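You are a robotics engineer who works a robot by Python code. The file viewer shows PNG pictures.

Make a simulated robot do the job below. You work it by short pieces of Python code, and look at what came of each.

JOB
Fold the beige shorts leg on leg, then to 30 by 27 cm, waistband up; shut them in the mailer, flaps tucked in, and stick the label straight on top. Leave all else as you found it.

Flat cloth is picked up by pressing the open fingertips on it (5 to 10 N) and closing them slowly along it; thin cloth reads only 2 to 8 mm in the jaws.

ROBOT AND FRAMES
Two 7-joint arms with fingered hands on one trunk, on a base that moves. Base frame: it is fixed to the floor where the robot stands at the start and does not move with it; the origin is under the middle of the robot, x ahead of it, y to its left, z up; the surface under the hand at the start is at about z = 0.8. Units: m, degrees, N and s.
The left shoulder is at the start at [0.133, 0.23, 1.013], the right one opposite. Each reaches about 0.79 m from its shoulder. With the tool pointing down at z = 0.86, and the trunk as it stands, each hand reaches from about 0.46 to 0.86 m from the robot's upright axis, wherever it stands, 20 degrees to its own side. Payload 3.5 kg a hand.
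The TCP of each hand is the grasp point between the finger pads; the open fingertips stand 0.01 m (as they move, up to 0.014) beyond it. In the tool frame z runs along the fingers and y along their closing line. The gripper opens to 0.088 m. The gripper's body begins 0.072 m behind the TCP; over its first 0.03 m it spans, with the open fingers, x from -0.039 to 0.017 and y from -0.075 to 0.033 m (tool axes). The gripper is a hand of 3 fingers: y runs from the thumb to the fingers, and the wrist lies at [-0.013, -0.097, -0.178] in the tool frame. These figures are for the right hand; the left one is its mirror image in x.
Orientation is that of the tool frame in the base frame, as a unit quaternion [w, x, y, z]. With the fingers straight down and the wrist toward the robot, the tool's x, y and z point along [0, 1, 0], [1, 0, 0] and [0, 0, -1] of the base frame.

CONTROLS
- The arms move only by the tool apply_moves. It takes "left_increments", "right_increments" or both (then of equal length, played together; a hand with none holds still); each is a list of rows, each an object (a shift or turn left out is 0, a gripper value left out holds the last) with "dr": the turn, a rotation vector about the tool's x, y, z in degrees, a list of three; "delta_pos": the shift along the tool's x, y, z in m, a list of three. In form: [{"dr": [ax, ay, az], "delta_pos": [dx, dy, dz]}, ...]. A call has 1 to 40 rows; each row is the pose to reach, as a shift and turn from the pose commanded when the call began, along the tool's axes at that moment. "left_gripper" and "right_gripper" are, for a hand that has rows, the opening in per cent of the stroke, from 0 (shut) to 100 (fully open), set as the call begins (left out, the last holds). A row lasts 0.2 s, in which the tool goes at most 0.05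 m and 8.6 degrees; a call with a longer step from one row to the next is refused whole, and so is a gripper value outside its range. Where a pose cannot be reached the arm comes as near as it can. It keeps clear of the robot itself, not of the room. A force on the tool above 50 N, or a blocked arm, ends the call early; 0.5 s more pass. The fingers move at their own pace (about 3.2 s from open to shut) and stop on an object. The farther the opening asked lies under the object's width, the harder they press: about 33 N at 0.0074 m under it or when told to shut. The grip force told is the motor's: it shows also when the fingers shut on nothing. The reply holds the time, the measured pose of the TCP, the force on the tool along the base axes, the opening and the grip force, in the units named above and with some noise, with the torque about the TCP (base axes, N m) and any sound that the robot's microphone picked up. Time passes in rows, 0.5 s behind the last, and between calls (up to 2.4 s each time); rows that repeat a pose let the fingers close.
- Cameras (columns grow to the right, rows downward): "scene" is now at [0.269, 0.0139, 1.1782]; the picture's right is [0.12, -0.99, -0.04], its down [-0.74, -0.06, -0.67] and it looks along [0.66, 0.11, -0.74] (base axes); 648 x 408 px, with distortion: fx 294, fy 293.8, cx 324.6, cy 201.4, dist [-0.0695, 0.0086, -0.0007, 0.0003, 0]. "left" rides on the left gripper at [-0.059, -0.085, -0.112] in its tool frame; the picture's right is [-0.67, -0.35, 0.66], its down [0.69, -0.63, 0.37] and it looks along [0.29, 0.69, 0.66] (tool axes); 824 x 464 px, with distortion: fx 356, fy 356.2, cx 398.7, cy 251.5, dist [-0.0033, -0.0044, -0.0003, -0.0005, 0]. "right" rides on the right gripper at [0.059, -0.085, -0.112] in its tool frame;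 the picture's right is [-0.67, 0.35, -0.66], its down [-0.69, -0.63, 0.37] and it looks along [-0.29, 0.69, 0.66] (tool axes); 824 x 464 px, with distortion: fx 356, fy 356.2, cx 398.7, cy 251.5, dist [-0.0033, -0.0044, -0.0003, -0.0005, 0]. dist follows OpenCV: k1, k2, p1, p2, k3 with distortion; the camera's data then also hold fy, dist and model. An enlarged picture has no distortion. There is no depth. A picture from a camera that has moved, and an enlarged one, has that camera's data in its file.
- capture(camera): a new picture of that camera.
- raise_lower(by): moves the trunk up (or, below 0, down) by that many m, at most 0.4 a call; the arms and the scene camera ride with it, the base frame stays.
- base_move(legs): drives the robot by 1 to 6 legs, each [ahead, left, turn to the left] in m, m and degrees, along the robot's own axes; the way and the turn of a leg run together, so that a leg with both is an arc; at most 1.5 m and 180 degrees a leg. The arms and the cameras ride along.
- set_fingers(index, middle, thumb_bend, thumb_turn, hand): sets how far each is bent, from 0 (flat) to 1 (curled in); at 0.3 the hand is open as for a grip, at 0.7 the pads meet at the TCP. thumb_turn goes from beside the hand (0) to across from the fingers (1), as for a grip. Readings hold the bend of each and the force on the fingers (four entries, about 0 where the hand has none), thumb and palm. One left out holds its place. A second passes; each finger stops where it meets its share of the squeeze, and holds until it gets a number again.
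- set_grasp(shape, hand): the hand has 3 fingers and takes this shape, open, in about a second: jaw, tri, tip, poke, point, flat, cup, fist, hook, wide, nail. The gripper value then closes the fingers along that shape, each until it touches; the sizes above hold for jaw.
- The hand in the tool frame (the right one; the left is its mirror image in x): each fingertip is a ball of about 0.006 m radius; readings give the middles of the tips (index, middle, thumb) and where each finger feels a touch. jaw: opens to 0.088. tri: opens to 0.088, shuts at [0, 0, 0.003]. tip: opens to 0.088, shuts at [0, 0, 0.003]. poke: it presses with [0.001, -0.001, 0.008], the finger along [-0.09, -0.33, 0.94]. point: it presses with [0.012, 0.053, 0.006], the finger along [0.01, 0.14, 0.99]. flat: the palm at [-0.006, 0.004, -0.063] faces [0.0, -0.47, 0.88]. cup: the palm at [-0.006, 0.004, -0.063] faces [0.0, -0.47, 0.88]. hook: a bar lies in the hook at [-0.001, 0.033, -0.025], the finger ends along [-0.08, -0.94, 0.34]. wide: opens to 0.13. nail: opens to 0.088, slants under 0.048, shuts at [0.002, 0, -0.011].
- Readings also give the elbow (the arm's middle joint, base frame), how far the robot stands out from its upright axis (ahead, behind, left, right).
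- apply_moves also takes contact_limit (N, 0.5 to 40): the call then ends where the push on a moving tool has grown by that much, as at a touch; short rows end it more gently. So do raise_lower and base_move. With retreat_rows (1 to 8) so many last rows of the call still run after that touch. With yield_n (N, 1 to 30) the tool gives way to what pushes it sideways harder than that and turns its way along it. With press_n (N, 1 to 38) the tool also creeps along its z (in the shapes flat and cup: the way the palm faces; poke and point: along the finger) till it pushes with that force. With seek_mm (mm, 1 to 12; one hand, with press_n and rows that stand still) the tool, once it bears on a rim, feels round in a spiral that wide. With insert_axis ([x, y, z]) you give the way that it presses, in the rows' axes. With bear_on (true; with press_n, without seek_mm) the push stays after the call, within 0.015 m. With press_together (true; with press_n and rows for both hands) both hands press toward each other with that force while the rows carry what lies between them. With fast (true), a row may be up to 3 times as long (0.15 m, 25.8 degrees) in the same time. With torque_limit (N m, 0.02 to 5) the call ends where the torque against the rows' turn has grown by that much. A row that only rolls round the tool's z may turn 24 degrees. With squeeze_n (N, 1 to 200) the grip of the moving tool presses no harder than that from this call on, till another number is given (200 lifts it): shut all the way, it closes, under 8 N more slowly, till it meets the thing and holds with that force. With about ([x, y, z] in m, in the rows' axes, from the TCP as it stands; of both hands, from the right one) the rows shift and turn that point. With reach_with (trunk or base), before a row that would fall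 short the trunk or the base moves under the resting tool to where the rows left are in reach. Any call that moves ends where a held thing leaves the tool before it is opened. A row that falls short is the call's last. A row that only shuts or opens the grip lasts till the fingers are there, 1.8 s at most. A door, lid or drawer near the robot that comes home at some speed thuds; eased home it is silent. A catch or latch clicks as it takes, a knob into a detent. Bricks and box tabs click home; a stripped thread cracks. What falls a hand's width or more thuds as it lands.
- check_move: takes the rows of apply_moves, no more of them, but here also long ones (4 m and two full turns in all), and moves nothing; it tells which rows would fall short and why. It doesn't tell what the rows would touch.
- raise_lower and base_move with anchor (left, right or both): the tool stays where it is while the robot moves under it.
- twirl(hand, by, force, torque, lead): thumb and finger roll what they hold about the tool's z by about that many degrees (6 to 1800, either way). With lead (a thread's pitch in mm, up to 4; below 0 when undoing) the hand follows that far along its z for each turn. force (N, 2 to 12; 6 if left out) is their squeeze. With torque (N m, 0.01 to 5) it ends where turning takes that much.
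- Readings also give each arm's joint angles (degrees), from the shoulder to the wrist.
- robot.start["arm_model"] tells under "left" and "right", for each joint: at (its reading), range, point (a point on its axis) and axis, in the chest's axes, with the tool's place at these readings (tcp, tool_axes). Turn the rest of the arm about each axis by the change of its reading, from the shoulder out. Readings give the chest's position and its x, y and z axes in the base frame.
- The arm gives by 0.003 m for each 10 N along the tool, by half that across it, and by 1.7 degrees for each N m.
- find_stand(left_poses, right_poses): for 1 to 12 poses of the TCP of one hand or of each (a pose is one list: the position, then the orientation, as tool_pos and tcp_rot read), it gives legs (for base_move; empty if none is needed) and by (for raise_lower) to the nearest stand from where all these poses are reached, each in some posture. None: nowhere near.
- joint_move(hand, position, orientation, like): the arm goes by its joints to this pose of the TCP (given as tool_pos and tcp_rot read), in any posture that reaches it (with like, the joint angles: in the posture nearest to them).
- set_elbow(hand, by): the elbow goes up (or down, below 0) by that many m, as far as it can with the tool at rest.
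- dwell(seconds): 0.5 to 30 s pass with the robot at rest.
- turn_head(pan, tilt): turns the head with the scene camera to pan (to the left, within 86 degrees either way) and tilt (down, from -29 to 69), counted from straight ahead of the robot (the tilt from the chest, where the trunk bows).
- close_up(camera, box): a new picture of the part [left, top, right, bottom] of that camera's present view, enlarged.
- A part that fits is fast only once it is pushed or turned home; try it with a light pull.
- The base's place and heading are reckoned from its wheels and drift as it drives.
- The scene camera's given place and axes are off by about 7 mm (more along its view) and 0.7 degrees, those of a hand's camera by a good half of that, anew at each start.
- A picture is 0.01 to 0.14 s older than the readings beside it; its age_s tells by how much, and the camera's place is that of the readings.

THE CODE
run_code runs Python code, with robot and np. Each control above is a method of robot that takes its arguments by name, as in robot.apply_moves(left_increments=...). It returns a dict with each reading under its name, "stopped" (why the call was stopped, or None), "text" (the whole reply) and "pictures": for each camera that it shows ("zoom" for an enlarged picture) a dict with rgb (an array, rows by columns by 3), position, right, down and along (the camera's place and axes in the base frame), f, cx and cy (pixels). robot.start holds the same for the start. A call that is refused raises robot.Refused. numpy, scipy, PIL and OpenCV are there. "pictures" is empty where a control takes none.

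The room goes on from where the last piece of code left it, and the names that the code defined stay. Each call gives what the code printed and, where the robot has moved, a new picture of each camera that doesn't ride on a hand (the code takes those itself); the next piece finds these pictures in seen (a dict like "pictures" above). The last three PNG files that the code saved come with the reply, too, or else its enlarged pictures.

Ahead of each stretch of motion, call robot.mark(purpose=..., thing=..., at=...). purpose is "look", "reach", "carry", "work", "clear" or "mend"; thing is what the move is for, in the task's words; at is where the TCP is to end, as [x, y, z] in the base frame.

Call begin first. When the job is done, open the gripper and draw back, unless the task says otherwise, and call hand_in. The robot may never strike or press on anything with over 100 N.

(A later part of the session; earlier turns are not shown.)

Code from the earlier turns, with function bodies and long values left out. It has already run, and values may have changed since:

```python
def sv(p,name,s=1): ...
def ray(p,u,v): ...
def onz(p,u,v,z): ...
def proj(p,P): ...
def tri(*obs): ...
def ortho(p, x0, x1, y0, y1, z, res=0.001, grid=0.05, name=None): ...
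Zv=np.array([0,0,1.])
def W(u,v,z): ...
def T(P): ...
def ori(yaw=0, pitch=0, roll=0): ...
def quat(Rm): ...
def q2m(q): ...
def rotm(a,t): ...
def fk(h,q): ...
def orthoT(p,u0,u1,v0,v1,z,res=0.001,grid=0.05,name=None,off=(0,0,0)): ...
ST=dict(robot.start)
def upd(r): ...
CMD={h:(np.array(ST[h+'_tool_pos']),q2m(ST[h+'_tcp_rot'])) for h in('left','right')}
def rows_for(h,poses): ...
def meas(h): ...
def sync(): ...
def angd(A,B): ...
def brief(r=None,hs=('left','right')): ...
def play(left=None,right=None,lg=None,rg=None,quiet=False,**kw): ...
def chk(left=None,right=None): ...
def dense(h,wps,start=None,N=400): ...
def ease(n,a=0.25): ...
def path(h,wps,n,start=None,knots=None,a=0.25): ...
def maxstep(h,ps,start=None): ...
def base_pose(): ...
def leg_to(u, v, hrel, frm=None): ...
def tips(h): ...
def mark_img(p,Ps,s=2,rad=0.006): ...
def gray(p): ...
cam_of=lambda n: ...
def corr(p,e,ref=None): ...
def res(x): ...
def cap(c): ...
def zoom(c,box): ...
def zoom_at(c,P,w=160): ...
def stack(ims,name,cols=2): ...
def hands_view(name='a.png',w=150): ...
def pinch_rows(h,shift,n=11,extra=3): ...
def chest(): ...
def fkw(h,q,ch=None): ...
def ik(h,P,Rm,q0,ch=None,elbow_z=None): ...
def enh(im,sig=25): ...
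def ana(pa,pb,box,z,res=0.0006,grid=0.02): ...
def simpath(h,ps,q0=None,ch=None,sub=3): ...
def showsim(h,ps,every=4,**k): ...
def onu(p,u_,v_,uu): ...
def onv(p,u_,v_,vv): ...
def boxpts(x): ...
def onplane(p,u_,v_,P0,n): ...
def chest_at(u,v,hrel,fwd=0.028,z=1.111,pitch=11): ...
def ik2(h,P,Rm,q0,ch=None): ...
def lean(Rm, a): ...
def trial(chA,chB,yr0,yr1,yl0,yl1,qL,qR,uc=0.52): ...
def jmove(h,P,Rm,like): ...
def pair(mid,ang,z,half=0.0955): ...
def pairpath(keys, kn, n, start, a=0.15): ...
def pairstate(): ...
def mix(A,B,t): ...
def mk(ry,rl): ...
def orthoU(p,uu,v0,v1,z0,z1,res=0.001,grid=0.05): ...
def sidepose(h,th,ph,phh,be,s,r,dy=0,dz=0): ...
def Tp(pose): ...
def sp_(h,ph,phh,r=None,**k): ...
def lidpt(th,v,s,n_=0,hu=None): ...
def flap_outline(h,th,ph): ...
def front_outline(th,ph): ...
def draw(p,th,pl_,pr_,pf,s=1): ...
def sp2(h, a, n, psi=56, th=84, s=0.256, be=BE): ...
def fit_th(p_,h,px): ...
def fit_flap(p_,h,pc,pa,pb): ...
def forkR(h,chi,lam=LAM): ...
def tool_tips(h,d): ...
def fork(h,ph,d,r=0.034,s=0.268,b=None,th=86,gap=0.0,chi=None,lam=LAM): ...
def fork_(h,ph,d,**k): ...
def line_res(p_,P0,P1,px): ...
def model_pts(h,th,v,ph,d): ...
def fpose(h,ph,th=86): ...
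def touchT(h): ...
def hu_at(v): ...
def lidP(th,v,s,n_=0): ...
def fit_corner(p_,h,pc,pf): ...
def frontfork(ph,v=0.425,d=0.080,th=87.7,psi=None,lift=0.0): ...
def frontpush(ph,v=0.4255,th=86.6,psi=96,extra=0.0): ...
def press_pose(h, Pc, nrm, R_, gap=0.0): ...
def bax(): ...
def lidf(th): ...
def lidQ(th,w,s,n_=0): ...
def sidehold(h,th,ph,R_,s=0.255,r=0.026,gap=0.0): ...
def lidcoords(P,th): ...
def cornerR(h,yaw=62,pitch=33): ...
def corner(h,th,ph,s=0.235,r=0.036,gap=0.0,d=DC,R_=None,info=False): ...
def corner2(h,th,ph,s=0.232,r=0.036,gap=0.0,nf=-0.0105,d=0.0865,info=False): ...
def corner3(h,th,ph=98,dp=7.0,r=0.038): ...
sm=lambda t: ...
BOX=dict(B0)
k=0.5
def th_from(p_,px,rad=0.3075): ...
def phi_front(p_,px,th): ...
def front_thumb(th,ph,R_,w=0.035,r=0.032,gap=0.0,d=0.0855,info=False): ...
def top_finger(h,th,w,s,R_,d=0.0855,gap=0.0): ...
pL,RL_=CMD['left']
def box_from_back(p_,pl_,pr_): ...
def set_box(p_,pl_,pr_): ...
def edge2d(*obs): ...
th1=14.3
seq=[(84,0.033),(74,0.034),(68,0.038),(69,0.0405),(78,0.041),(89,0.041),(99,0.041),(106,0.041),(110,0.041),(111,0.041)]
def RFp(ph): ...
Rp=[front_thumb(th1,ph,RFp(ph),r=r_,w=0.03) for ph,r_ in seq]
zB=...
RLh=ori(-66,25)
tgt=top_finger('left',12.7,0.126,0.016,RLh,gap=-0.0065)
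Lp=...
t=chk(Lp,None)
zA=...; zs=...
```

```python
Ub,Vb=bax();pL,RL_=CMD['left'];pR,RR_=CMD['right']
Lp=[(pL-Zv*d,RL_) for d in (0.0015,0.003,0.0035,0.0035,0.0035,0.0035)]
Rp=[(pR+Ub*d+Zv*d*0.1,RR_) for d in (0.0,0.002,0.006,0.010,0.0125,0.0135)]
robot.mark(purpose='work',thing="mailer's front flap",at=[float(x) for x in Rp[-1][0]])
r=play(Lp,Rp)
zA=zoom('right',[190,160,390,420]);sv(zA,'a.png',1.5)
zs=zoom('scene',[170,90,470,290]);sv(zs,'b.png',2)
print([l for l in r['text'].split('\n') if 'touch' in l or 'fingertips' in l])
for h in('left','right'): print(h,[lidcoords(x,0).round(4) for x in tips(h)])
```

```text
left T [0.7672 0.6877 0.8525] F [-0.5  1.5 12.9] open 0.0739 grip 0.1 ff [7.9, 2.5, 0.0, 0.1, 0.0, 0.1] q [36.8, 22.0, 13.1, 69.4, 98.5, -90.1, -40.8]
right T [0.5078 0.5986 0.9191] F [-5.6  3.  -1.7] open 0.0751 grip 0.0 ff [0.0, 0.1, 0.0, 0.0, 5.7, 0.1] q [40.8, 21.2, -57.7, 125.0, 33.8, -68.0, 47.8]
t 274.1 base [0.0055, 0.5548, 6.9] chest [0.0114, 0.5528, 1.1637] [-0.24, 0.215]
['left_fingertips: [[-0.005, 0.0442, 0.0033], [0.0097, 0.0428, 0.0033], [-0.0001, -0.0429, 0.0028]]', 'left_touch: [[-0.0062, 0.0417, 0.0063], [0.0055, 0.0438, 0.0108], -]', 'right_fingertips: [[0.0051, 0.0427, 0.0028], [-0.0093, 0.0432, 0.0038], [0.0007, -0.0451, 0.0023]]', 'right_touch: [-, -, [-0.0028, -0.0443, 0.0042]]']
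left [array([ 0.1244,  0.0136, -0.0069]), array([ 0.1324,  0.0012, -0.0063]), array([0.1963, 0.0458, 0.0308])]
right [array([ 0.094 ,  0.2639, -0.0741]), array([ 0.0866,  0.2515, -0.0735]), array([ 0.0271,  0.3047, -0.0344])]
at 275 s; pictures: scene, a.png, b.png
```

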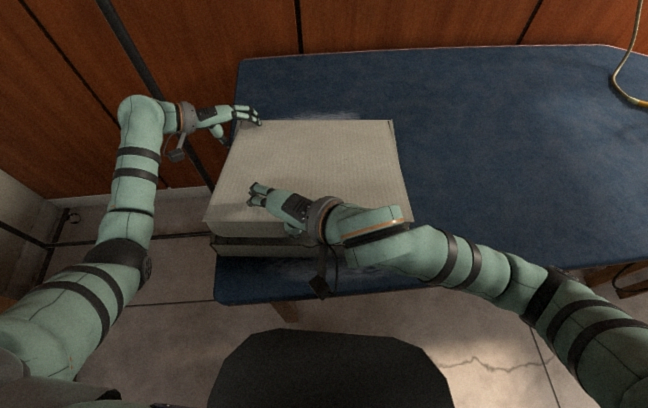

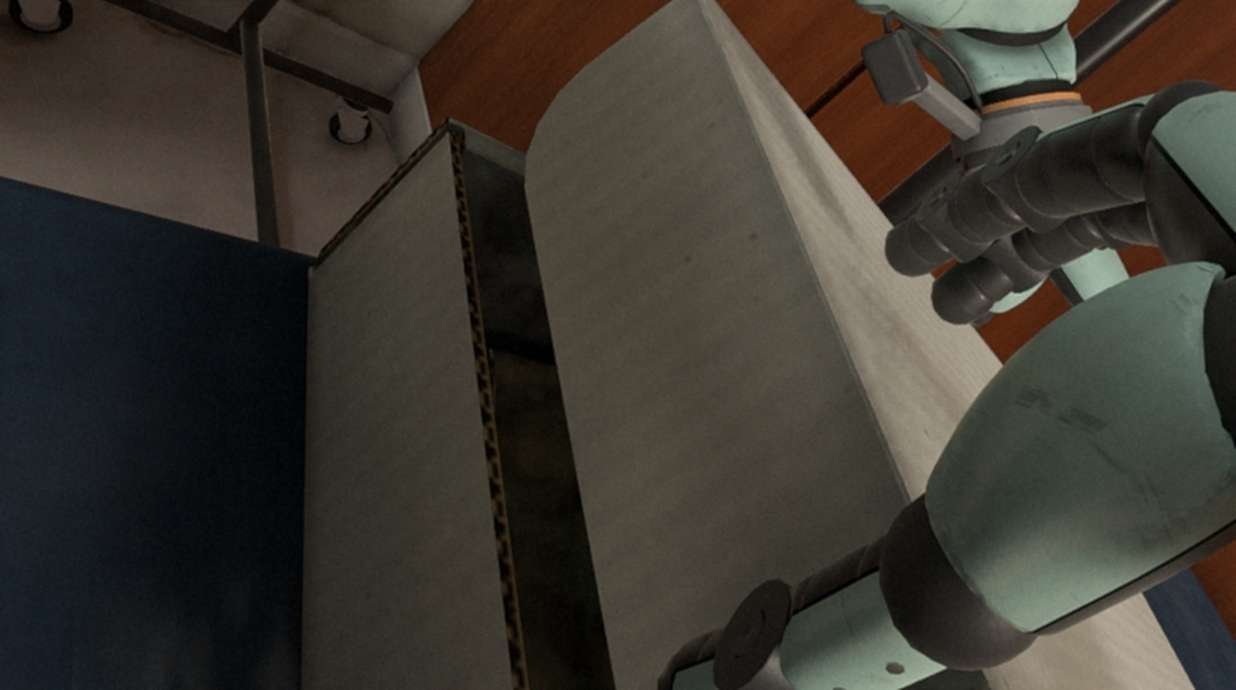

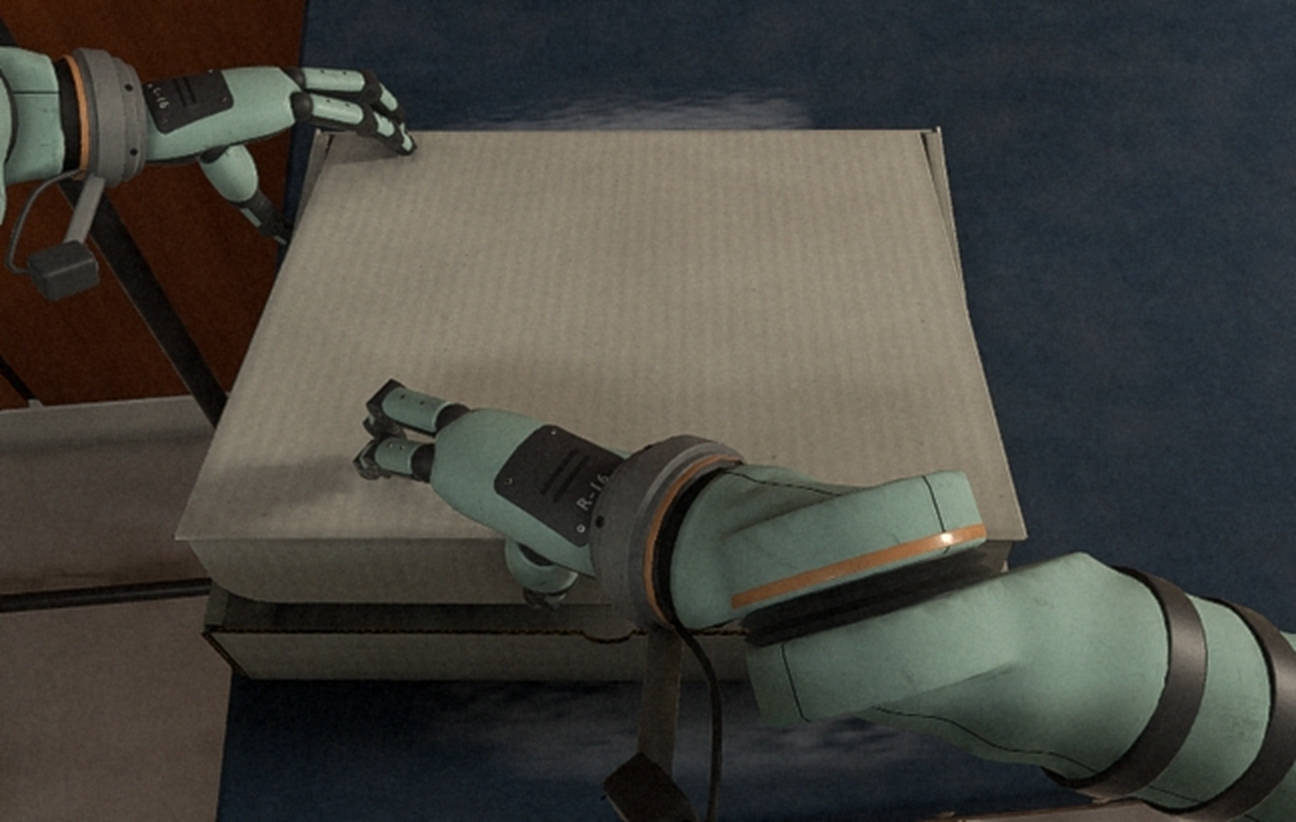

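```python
import inspect
print(BOX)
zs=zoom('scene',[170,90,470,290])
pr=cap('right'); pl=cap('left')
sv(zs,'a.png'); sv(pr,'b.png'); sv(pl,'c.png')
```

```text
{'u': np.float64(0.7857925891797675), 'v': np.float64(0.5230304548796534), 'yaw': np.float64(-3.4185884029451685)}
at 275 s; pictures: a.png, b.png, c.png
```

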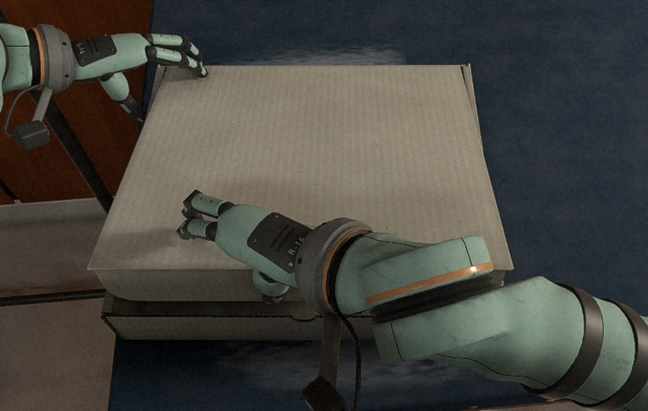

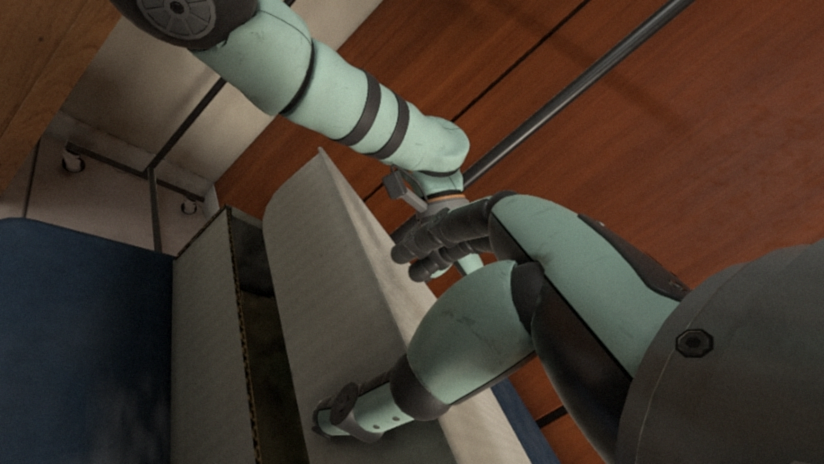

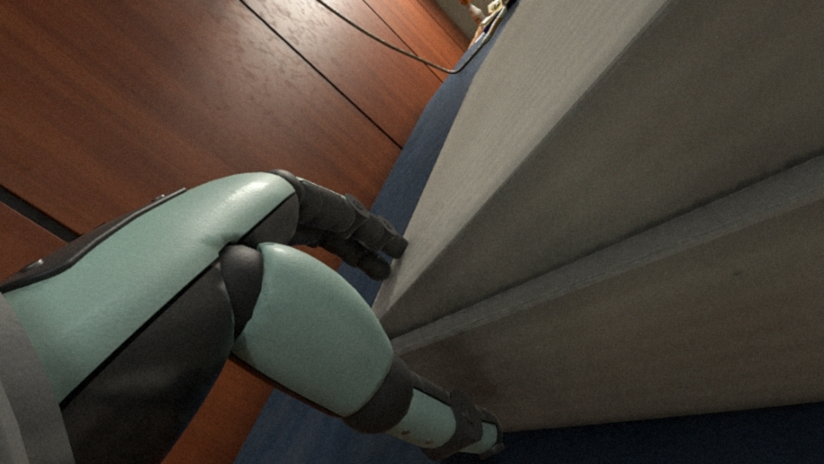

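```python
sync()
P0,R0=CMD['right']
print(T(P0),[T(x).round(4) for x in tips('right')])
P1=P0+np.array([0,0,-0.021])
Rp=path('right',[(P1,R0)],6)
robot.mark(purpose='work',thing='mailer lid and front flap',at=[float(x) for x in P1])
r=play(None,Rp,contact_limit=10)
print([T(x).round(4) for x in tips('right')],touchT('right'))
zs=zoom('scene',[170,90,470,290]);pr=cap('right')
sv(zs,'a.png'); sv(pr,'b.png')
```

```text
[0.5078 0.5986 0.9191] [array([0.528 , 0.6326, 0.9361]), array([0.5399, 0.6245, 0.9355]), array([0.4832, 0.5682, 0.8964])]
left T [0.7675 0.6867 0.8524] F [ 0.4 -0.1 12.1] open 0.0728 grip 0.1 ff [7.3, 2.6, 0.1, 0.0, 0.0, 0.0] q [36.8, 21.9, 13.0, 69.5, 98.4, -90.0, -40.7]
right T [0.5077 0.5979 0.8988] F [-3.8  1.5  1. ] open 0.0739 grip 0.0 ff [0.0, 0.0, 0.0, 0.1, 5.7, 0.0] q [38.8, 21.6, -59.1, 123.0, 30.8, -64.0, 46.0]
t 276.4 base [0.0055, 0.5548, 6.9] chest [0.0117, 0.5523, 1.1637] [-0.24, 0.215]
[array([0.5279, 0.632 , 0.9157]), array([0.5398, 0.6238, 0.9151]), array([0.4852, 0.5693, 0.8765])] [None, None, array([0.4898, 0.5674, 0.8763])]
at 276 s; pictures: scene, a.png, b.png
```

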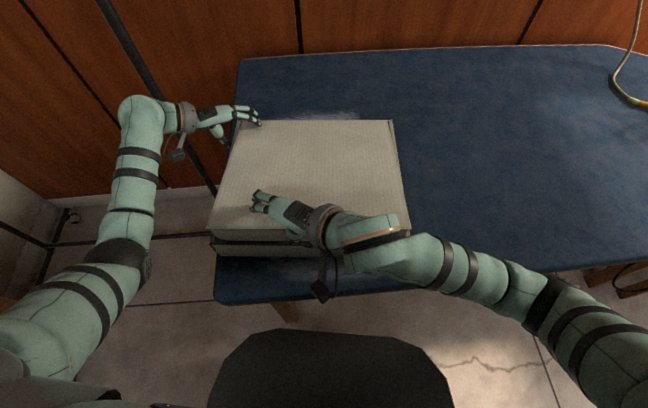

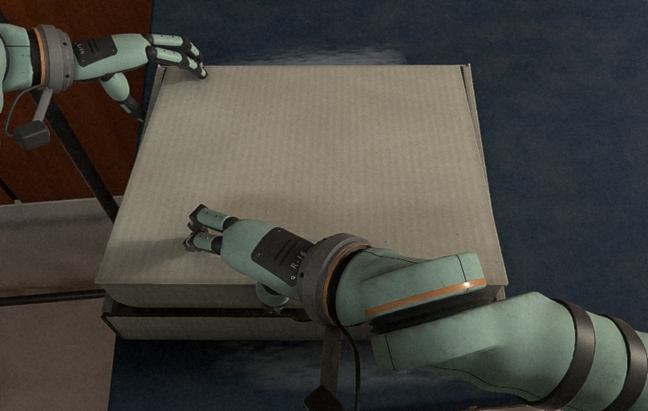

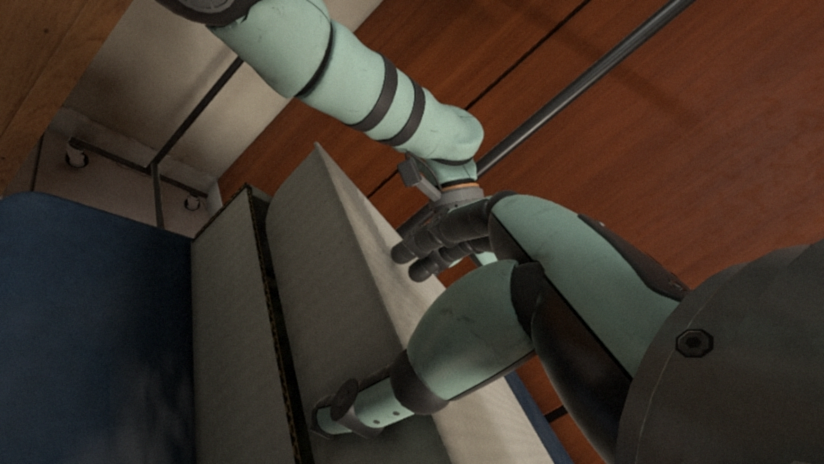

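```python
z1=zoom('right',[170,130,400,464]); z2=zoom('scene',[200,205,330,275]); z3=zoom('scene',[330,205,440,275])
sv(z1,'a.png');stack([z2,z3],'b.png')
print(th_from(zs,(95,281)))
```

```text
(np.float64(11.22245465833065), np.float64(0.1657148352727932))
at 276 s; pictures: a.png, b.png
```

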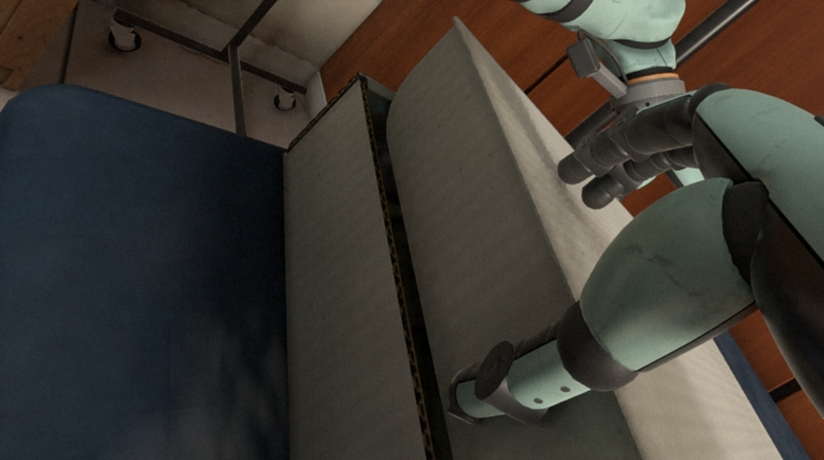

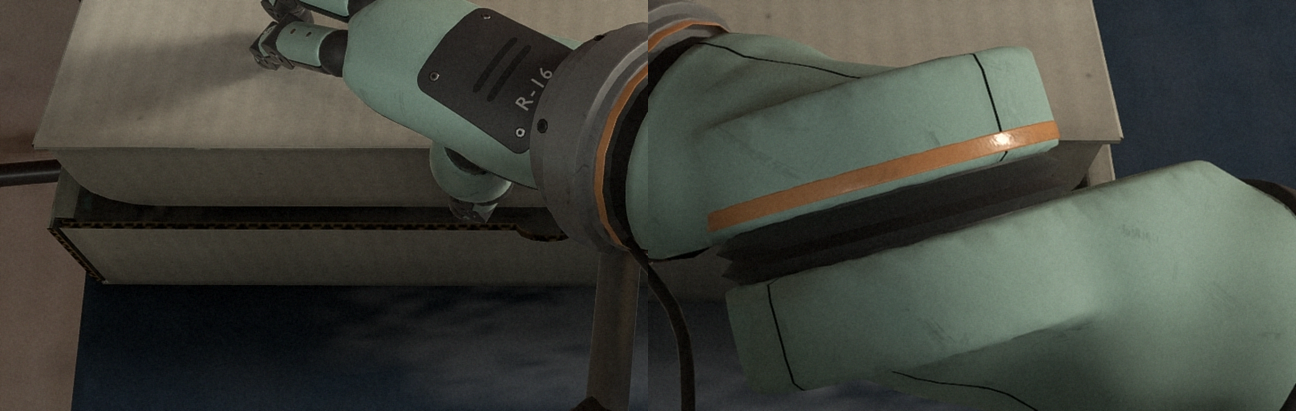

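```python
P0,R0=CMD['right'];tt=np.array(ST['right_fingertips']);th0=P0+R0@tt[2]
ps=[]
for x in ease(6,0.25):
    R_=ori(52,27-12*x);ps.append((th0+np.array([0,0,-0.001*x])-R_@tt[2],R_))
print(angd(R0,ori(52,27)),[lidcoords(ps[-1][0]+ps[-1][1]@t_,0).round(4) for t_ in tt],[lidcoords(P0+R0@t_,0).round(4) for t_ in tt])
print(chk(None,ps))
robot.mark(purpose='work',thing='mailer lid and front flap',at=[float(x) for x in ps[-1][0]])
r=play(None,ps,contact_limit=12)
print([T(x).round(4) for x in tips('right')],touchT('right'))
zs=zoom('scene',[170,90,470,290]);pr=cap('right');z2=zoom('scene',[200,205,330,275])
stack([zs,z2],'a.png'); sv(pr,'b.png')
```

```text
0.23560172495857323 [array([ 0.0995,  0.2601, -0.0353]), array([ 0.0919,  0.2479, -0.0344]), array([ 0.029 ,  0.3028, -0.0127])] [array([ 0.094 ,  0.2639, -0.0531]), array([ 0.0866,  0.2515, -0.0525]), array([ 0.029 ,  0.3028, -0.0137])]
every row is in reach
every row is in reach
left T [0.7671 0.6867 0.8519] F [ 0.7  0.  10.1] open 0.0731 grip 0.0 ff [7.2, 0.7, 0.0, 0.0, 0.1, 0.1] q [36.8, 21.9, 13.0, 69.3, 98.3, -90.0, -40.8]
right T [0.5092 0.6016 0.8908] F [-9.  -1.7  3.6] open 0.0751 grip 0.1 ff [5.6, 1.3, 0.1, 0.1, 7.7, 0.0] q [45.7, 18.4, -59.2, 119.2, 44.0, -77.9, 50.8]
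t 278.1 base [0.0054, 0.5548, 6.9] chest [0.0112, 0.5519, 1.1637] [-0.24, 0.215]
[array([0.5305, 0.6377, 0.8986]), array([0.5426, 0.6287, 0.8999]), array([0.4816, 0.5701, 0.8756])] [array([0.5306, 0.6371, 0.8958]), array([0.5417, 0.6339, 0.8934]), array([0.4856, 0.568 , 0.8763])]
at 278 s; pictures: scene, a.png, b.png
```

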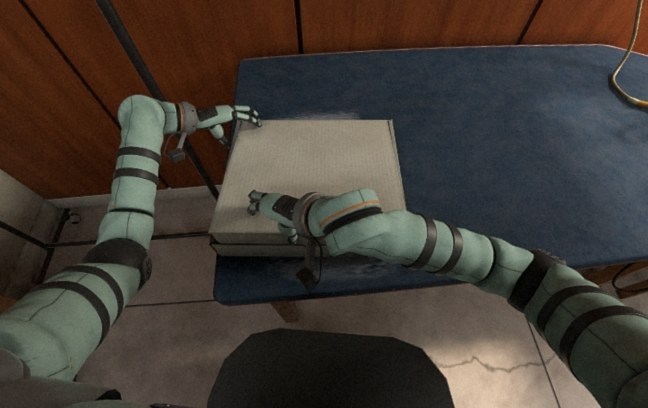

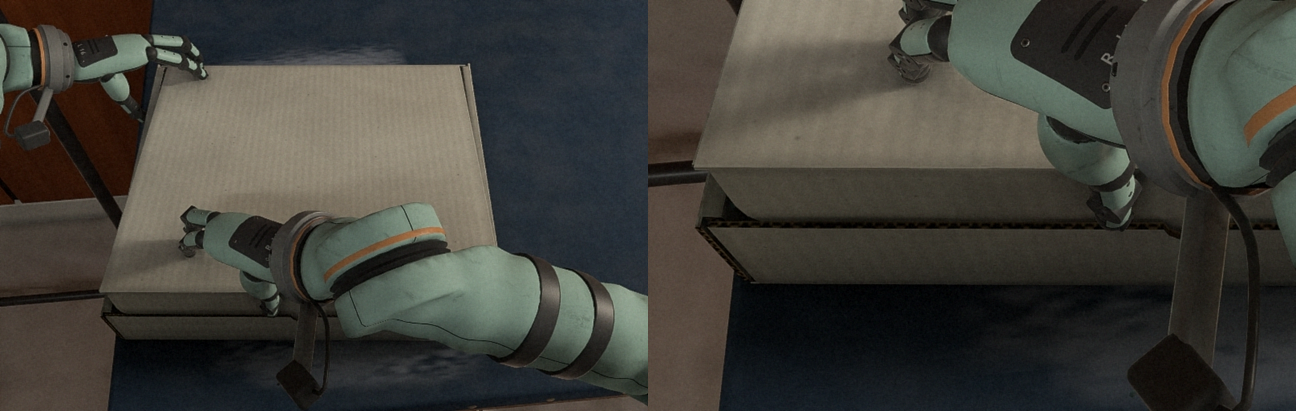

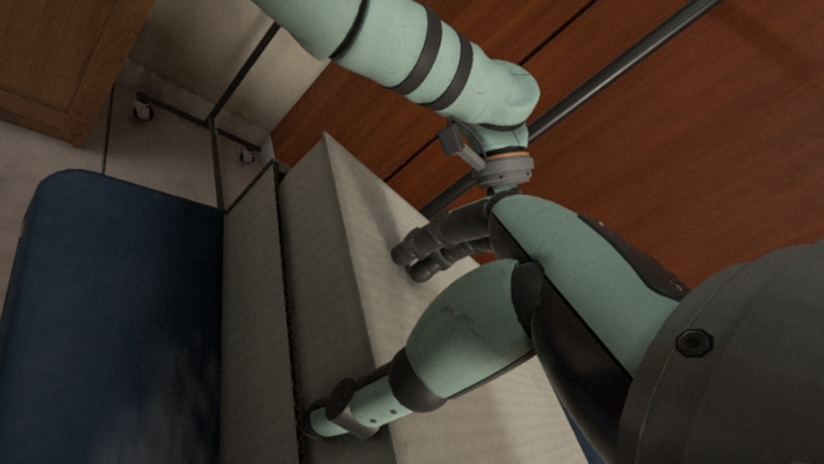

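```python
P0,R0=CMD['right'];tt=tool_tips('right',0.0855);f0=P0+R0@tt[0]
print(T(f0),np.array(ST['right_fingertips']))
ps=[]
N=14
for i in range(1,N+1):
    x=i/N
    a_=min(1,x/0.5);a_=a_*a_*(3-2*a_)
    b_=np.clip((x-0.35)/0.65,0,1);b_=b_*b_*(3-2*b_)
    R_=ori(52-29*a_,15-3*a_)
    f=f0+np.array([0,0,(0.868-f0[2])*b_])-bax()[0]*0.002*b_
    ps.append((f-R_@tt[0],R_))
for p_,R_ in ps: print([lidcoords(p_+R_@t_,0).round(4) for t_ in tt])
print(maxstep('right',ps));print(chk(None,ps))
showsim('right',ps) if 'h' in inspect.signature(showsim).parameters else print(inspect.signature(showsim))
```

```text
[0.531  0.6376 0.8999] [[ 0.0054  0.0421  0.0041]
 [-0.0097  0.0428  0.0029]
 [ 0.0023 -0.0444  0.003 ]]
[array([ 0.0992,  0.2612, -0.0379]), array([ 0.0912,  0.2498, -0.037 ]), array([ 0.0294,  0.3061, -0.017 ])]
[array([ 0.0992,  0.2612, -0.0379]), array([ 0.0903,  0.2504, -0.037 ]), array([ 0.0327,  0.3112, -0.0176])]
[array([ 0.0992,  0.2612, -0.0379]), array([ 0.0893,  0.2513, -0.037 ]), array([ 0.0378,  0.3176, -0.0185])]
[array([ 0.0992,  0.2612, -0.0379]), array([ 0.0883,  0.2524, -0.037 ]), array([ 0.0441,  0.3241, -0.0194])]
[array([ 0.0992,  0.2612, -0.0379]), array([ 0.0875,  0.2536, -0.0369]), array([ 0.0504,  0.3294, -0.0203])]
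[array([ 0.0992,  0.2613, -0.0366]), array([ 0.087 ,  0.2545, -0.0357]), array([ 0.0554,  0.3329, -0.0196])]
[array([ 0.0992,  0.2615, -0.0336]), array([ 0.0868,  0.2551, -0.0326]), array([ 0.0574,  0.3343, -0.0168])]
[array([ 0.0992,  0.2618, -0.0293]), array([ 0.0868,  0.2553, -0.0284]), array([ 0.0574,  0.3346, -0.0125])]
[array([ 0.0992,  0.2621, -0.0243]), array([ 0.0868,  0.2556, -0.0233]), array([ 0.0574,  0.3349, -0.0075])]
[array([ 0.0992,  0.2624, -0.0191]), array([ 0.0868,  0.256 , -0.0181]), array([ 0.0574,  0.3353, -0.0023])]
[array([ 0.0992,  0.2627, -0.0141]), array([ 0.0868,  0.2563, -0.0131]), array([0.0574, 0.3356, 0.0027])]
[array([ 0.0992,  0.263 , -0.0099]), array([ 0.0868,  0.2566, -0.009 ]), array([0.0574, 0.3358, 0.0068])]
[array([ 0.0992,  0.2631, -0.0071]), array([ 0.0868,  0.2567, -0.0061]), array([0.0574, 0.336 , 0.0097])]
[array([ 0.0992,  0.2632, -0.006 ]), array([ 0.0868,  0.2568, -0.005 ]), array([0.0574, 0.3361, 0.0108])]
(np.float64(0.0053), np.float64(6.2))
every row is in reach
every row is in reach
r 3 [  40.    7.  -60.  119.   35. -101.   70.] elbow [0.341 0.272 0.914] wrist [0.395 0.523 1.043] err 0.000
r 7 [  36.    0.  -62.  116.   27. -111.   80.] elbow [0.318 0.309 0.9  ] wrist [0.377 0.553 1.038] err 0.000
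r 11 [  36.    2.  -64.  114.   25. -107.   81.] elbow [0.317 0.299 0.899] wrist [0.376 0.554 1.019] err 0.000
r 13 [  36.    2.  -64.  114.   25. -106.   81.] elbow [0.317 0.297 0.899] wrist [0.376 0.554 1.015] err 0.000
at 278 s; pictures: scene
```

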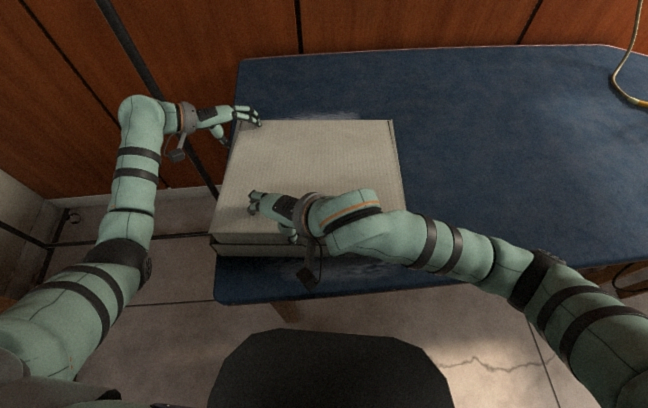

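```python
ps=[]
N=12
for i in range(1,N+1):
    x=i/N
    a_=min(1,x/0.5);a_=a_*a_*(3-2*a_)
    b_=np.clip((x-0.33)/0.67,0,1);b_=b_*b_*(3-2*b_)
    R_=ori(52-22*a_,15-1*a_)
    f=f0+np.array([0,0,(0.868-f0[2])*b_])-bax()[0]*0.002*b_
    ps.append((f-R_@tt[0],R_))
print([lidcoords(ps[-1][0]+ps[-1][1]@t_,0).round(4) for t_ in tt],maxstep('right',ps))
robot.mark(purpose='work',thing='mailer lid',at=[float(x) for x in ps[-1][0]])
r=play(None,ps,contact_limit=20)
print([T(x).round(4) for x in tips('right')],touchT('right'))
zs=zoom('scene',[170,90,470,290]);pr=cap('right');z2=zoom('scene',[200,205,330,275]);pl=cap('left')
stack([zs,z2],'a.png'); sv(pr,'b.png');sv(pl,'c.png')
```

```text
[array([ 0.0992,  0.2632, -0.006 ]), array([ 0.0877,  0.2553, -0.005 ]), array([0.0492, 0.3299, 0.0137])] (np.float64(0.0059), np.float64(5.3))
left T [0.7673 0.6871 0.8504] F [-2.1 -0.3  8.8] open 0.0737 grip 0.0 ff [2.7, 3.6, 0.1, 0.1, 0.0, 0.0] q [36.7, 22.0, 12.9, 69.6, 98.3, -90.2, -40.7]
right T [0.4978 0.6134 0.8594] F [2.9 2.5 5.3] open 0.0737 grip 0.0 ff [0.6, 2.9, 0.1, 0.0, 0.0, 0.0] q [36.7, 7.7, -64.6, 116.6, 24.2, -95.8, 73.3]
t 281.0 base [0.0055, 0.5549, 6.9] chest [0.0128, 0.5532, 1.1635] [-0.24, 0.215]
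[array([0.5307, 0.6388, 0.8669]), array([0.5401, 0.6273, 0.8683]), array([0.4633, 0.5919, 0.8465])] [array([0.5311, 0.6387, 0.8624]), array([0.5418, 0.629 , 0.8616]), None]
at 281 s; pictures: scene, a.png, b.png, c.png
```

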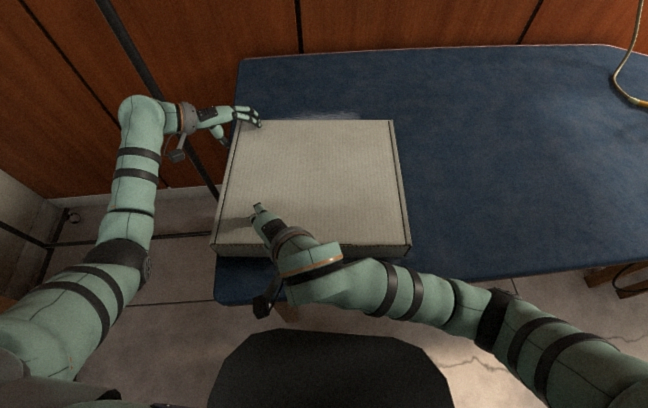

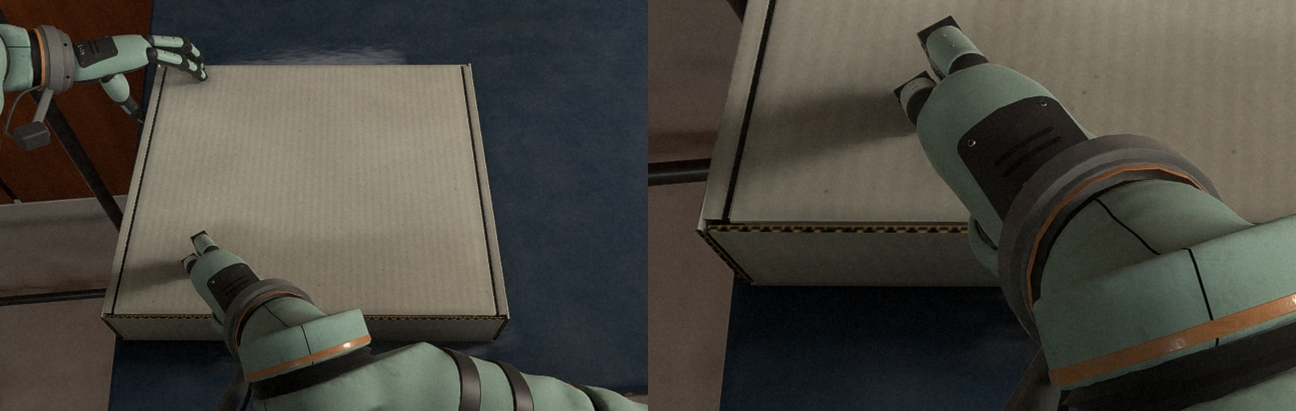

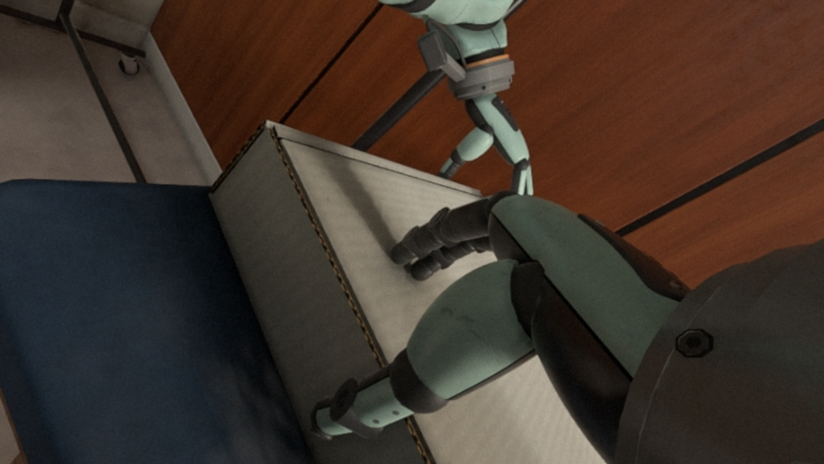

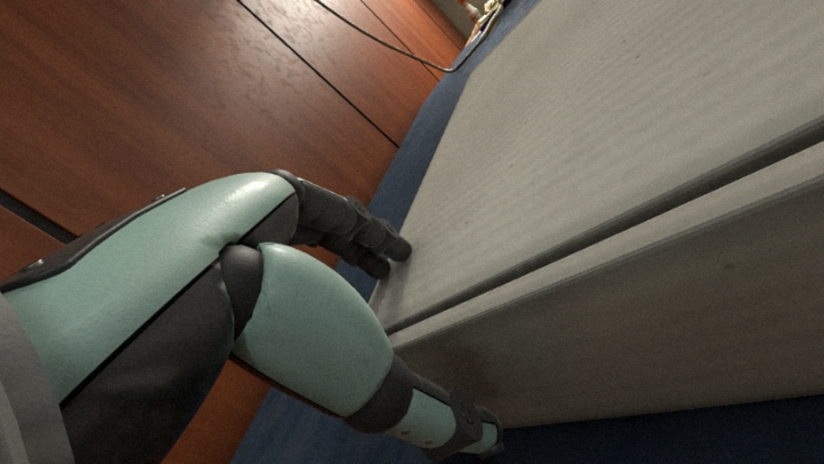

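```python
P0,R0=CMD['right']
ps=path('right',[(P0+np.array([0,0,-0.004]),R0)],3)
robot.mark(purpose='work',thing='mailer lid',at=[float(x) for x in ps[-1][0]])
r=play(None,ps,contact_limit=10)
print([T(x).round(4) for x in tips('right')],touchT('right'))
zs=zoom('scene',[170,90,470,290]);z2=zoom('scene',[200,205,330,275]);z3=zoom('scene',[330,205,440,275]);pr=zoom('right',[200,90,450,330])
stack([zs,z2,z3,pr],'a.png')
```

```text
left T [0.7672 0.6872 0.85  ] F [-2.  -0.9  7.8] open 0.0731 grip 0.0 ff [1.6, 3.8, 0.1, 0.0, 0.0, 0.1] q [36.7, 21.9, 12.8, 69.6, 98.3, -90.2, -40.8]
right T [0.498  0.6132 0.8559] F [1.2 2.2 5.5] open 0.0742 grip 0.0 ff [0.0, 3.4, 0.0, 0.0, 0.0, 0.1] q [36.4, 7.6, -64.8, 116.2, 23.6, -95.6, 73.4]
t 282.1 base [0.0055, 0.5548, 6.9] chest [0.0126, 0.5534, 1.1635] [-0.24, 0.215]
[array([0.5325, 0.6394, 0.8636]), array([0.5396, 0.6273, 0.8632]), array([0.4632, 0.592 , 0.8431])] [None, array([0.542 , 0.6272, 0.8572]), None]
at 282 s; pictures: scene, a.png
```

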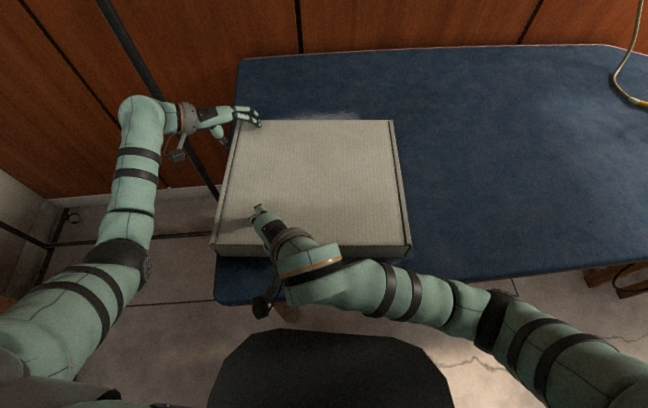

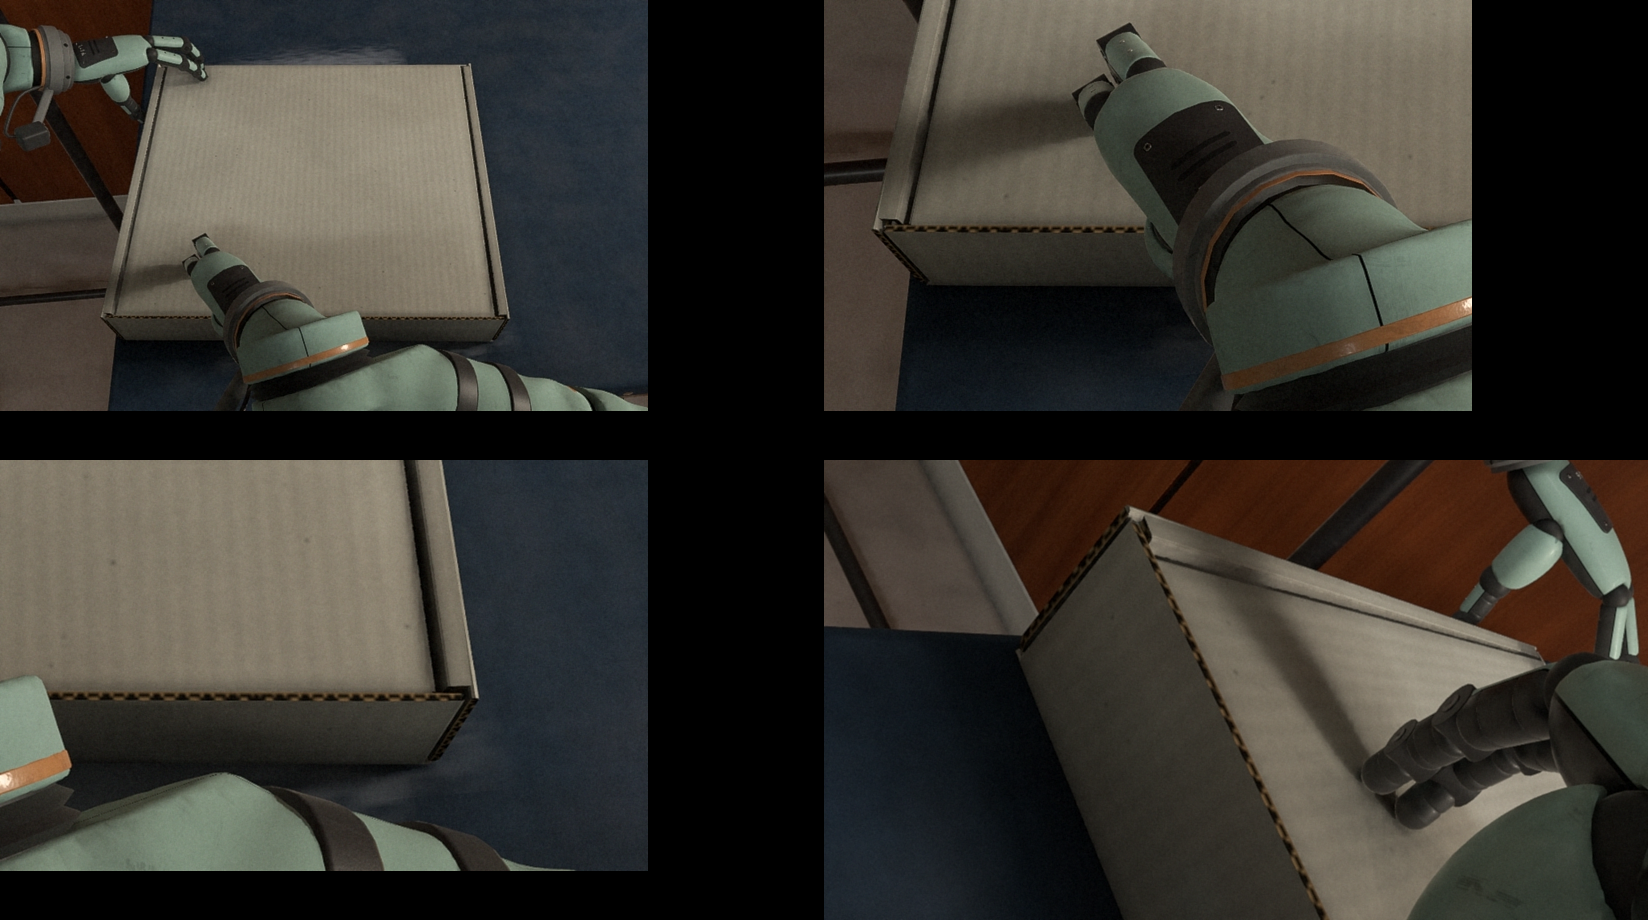

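```python
Lp_=W(0.53,-0.457,0.872)
good=[]
for k in ['S0','Z0','S1','Z1','Z2','S2','Z3','S3','Za','Zb','Zc','S4','Zd','S5','Ze','S6','S7']:
    p_=globals()[k];uv=proj(p_,Lp_)[0];H,Wd=p_['rgb'].shape[:2]
    ins=0<uv[0]<Wd and 0<uv[1]<H and (Lp_-p_['position'])@p_['along']>0
    print(k,uv.round(0),ins,round(p_['f']),T(p_['position']).round(2))
    if ins: good.append(k)
stack([globals()[k] for k in good[:6]],'a.png')
stack([globals()[k] for k in ['S0','S1','S2','S3','S4','S5']],'b.png')
```

```text
S0 [567. 173.] True 294 [ 0.26 -0.06  1.18]
Z0 [334. 203.] True 850 [ 0.26 -0.06  1.18]
S1 [50279. 12132.] False 294 [0.25 0.01 1.19]
Z1 [6107. 1611.] False 786 [0.25 0.01 1.19]
Z2 [5846. 1848.] False 754 [0.25 0.01 1.19]
S2 [582787. 219997.] False 294 [ 0.27 -0.    1.24]
Z3 [7689. 3119.] False 649 [ 0.27 -0.    1.24]
S3 [658.  -2.] False 294 [ 0.23 -0.04  1.15]
Za [1640.  -42.] False 853 [ 0.23 -0.04  1.15]
Zb [1305.  264.] False 635 [ 0.18 -0.05  1.33]
Zc [605. 563.] False 606 [ 0.46 -0.12  1.19]
S4 [518.  98.] True 294 [ 0.25 -0.07  1.16]
Zd [1058. -844.] False 1074 [ 0.25 -0.07  1.16]
S5 [573.  36.] True 294 [ 0.29 -0.08  1.08]
Ze [ 1295. -1102.] False 1074 [ 0.29 -0.08  1.08]
S6 [867. 327.] False 294 [ 0.49 -0.08  1.11]
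S7 [872. 329.] False 294 [ 0.49 -0.08  1.11]
at 282 s; pictures: a.png, b.png
```

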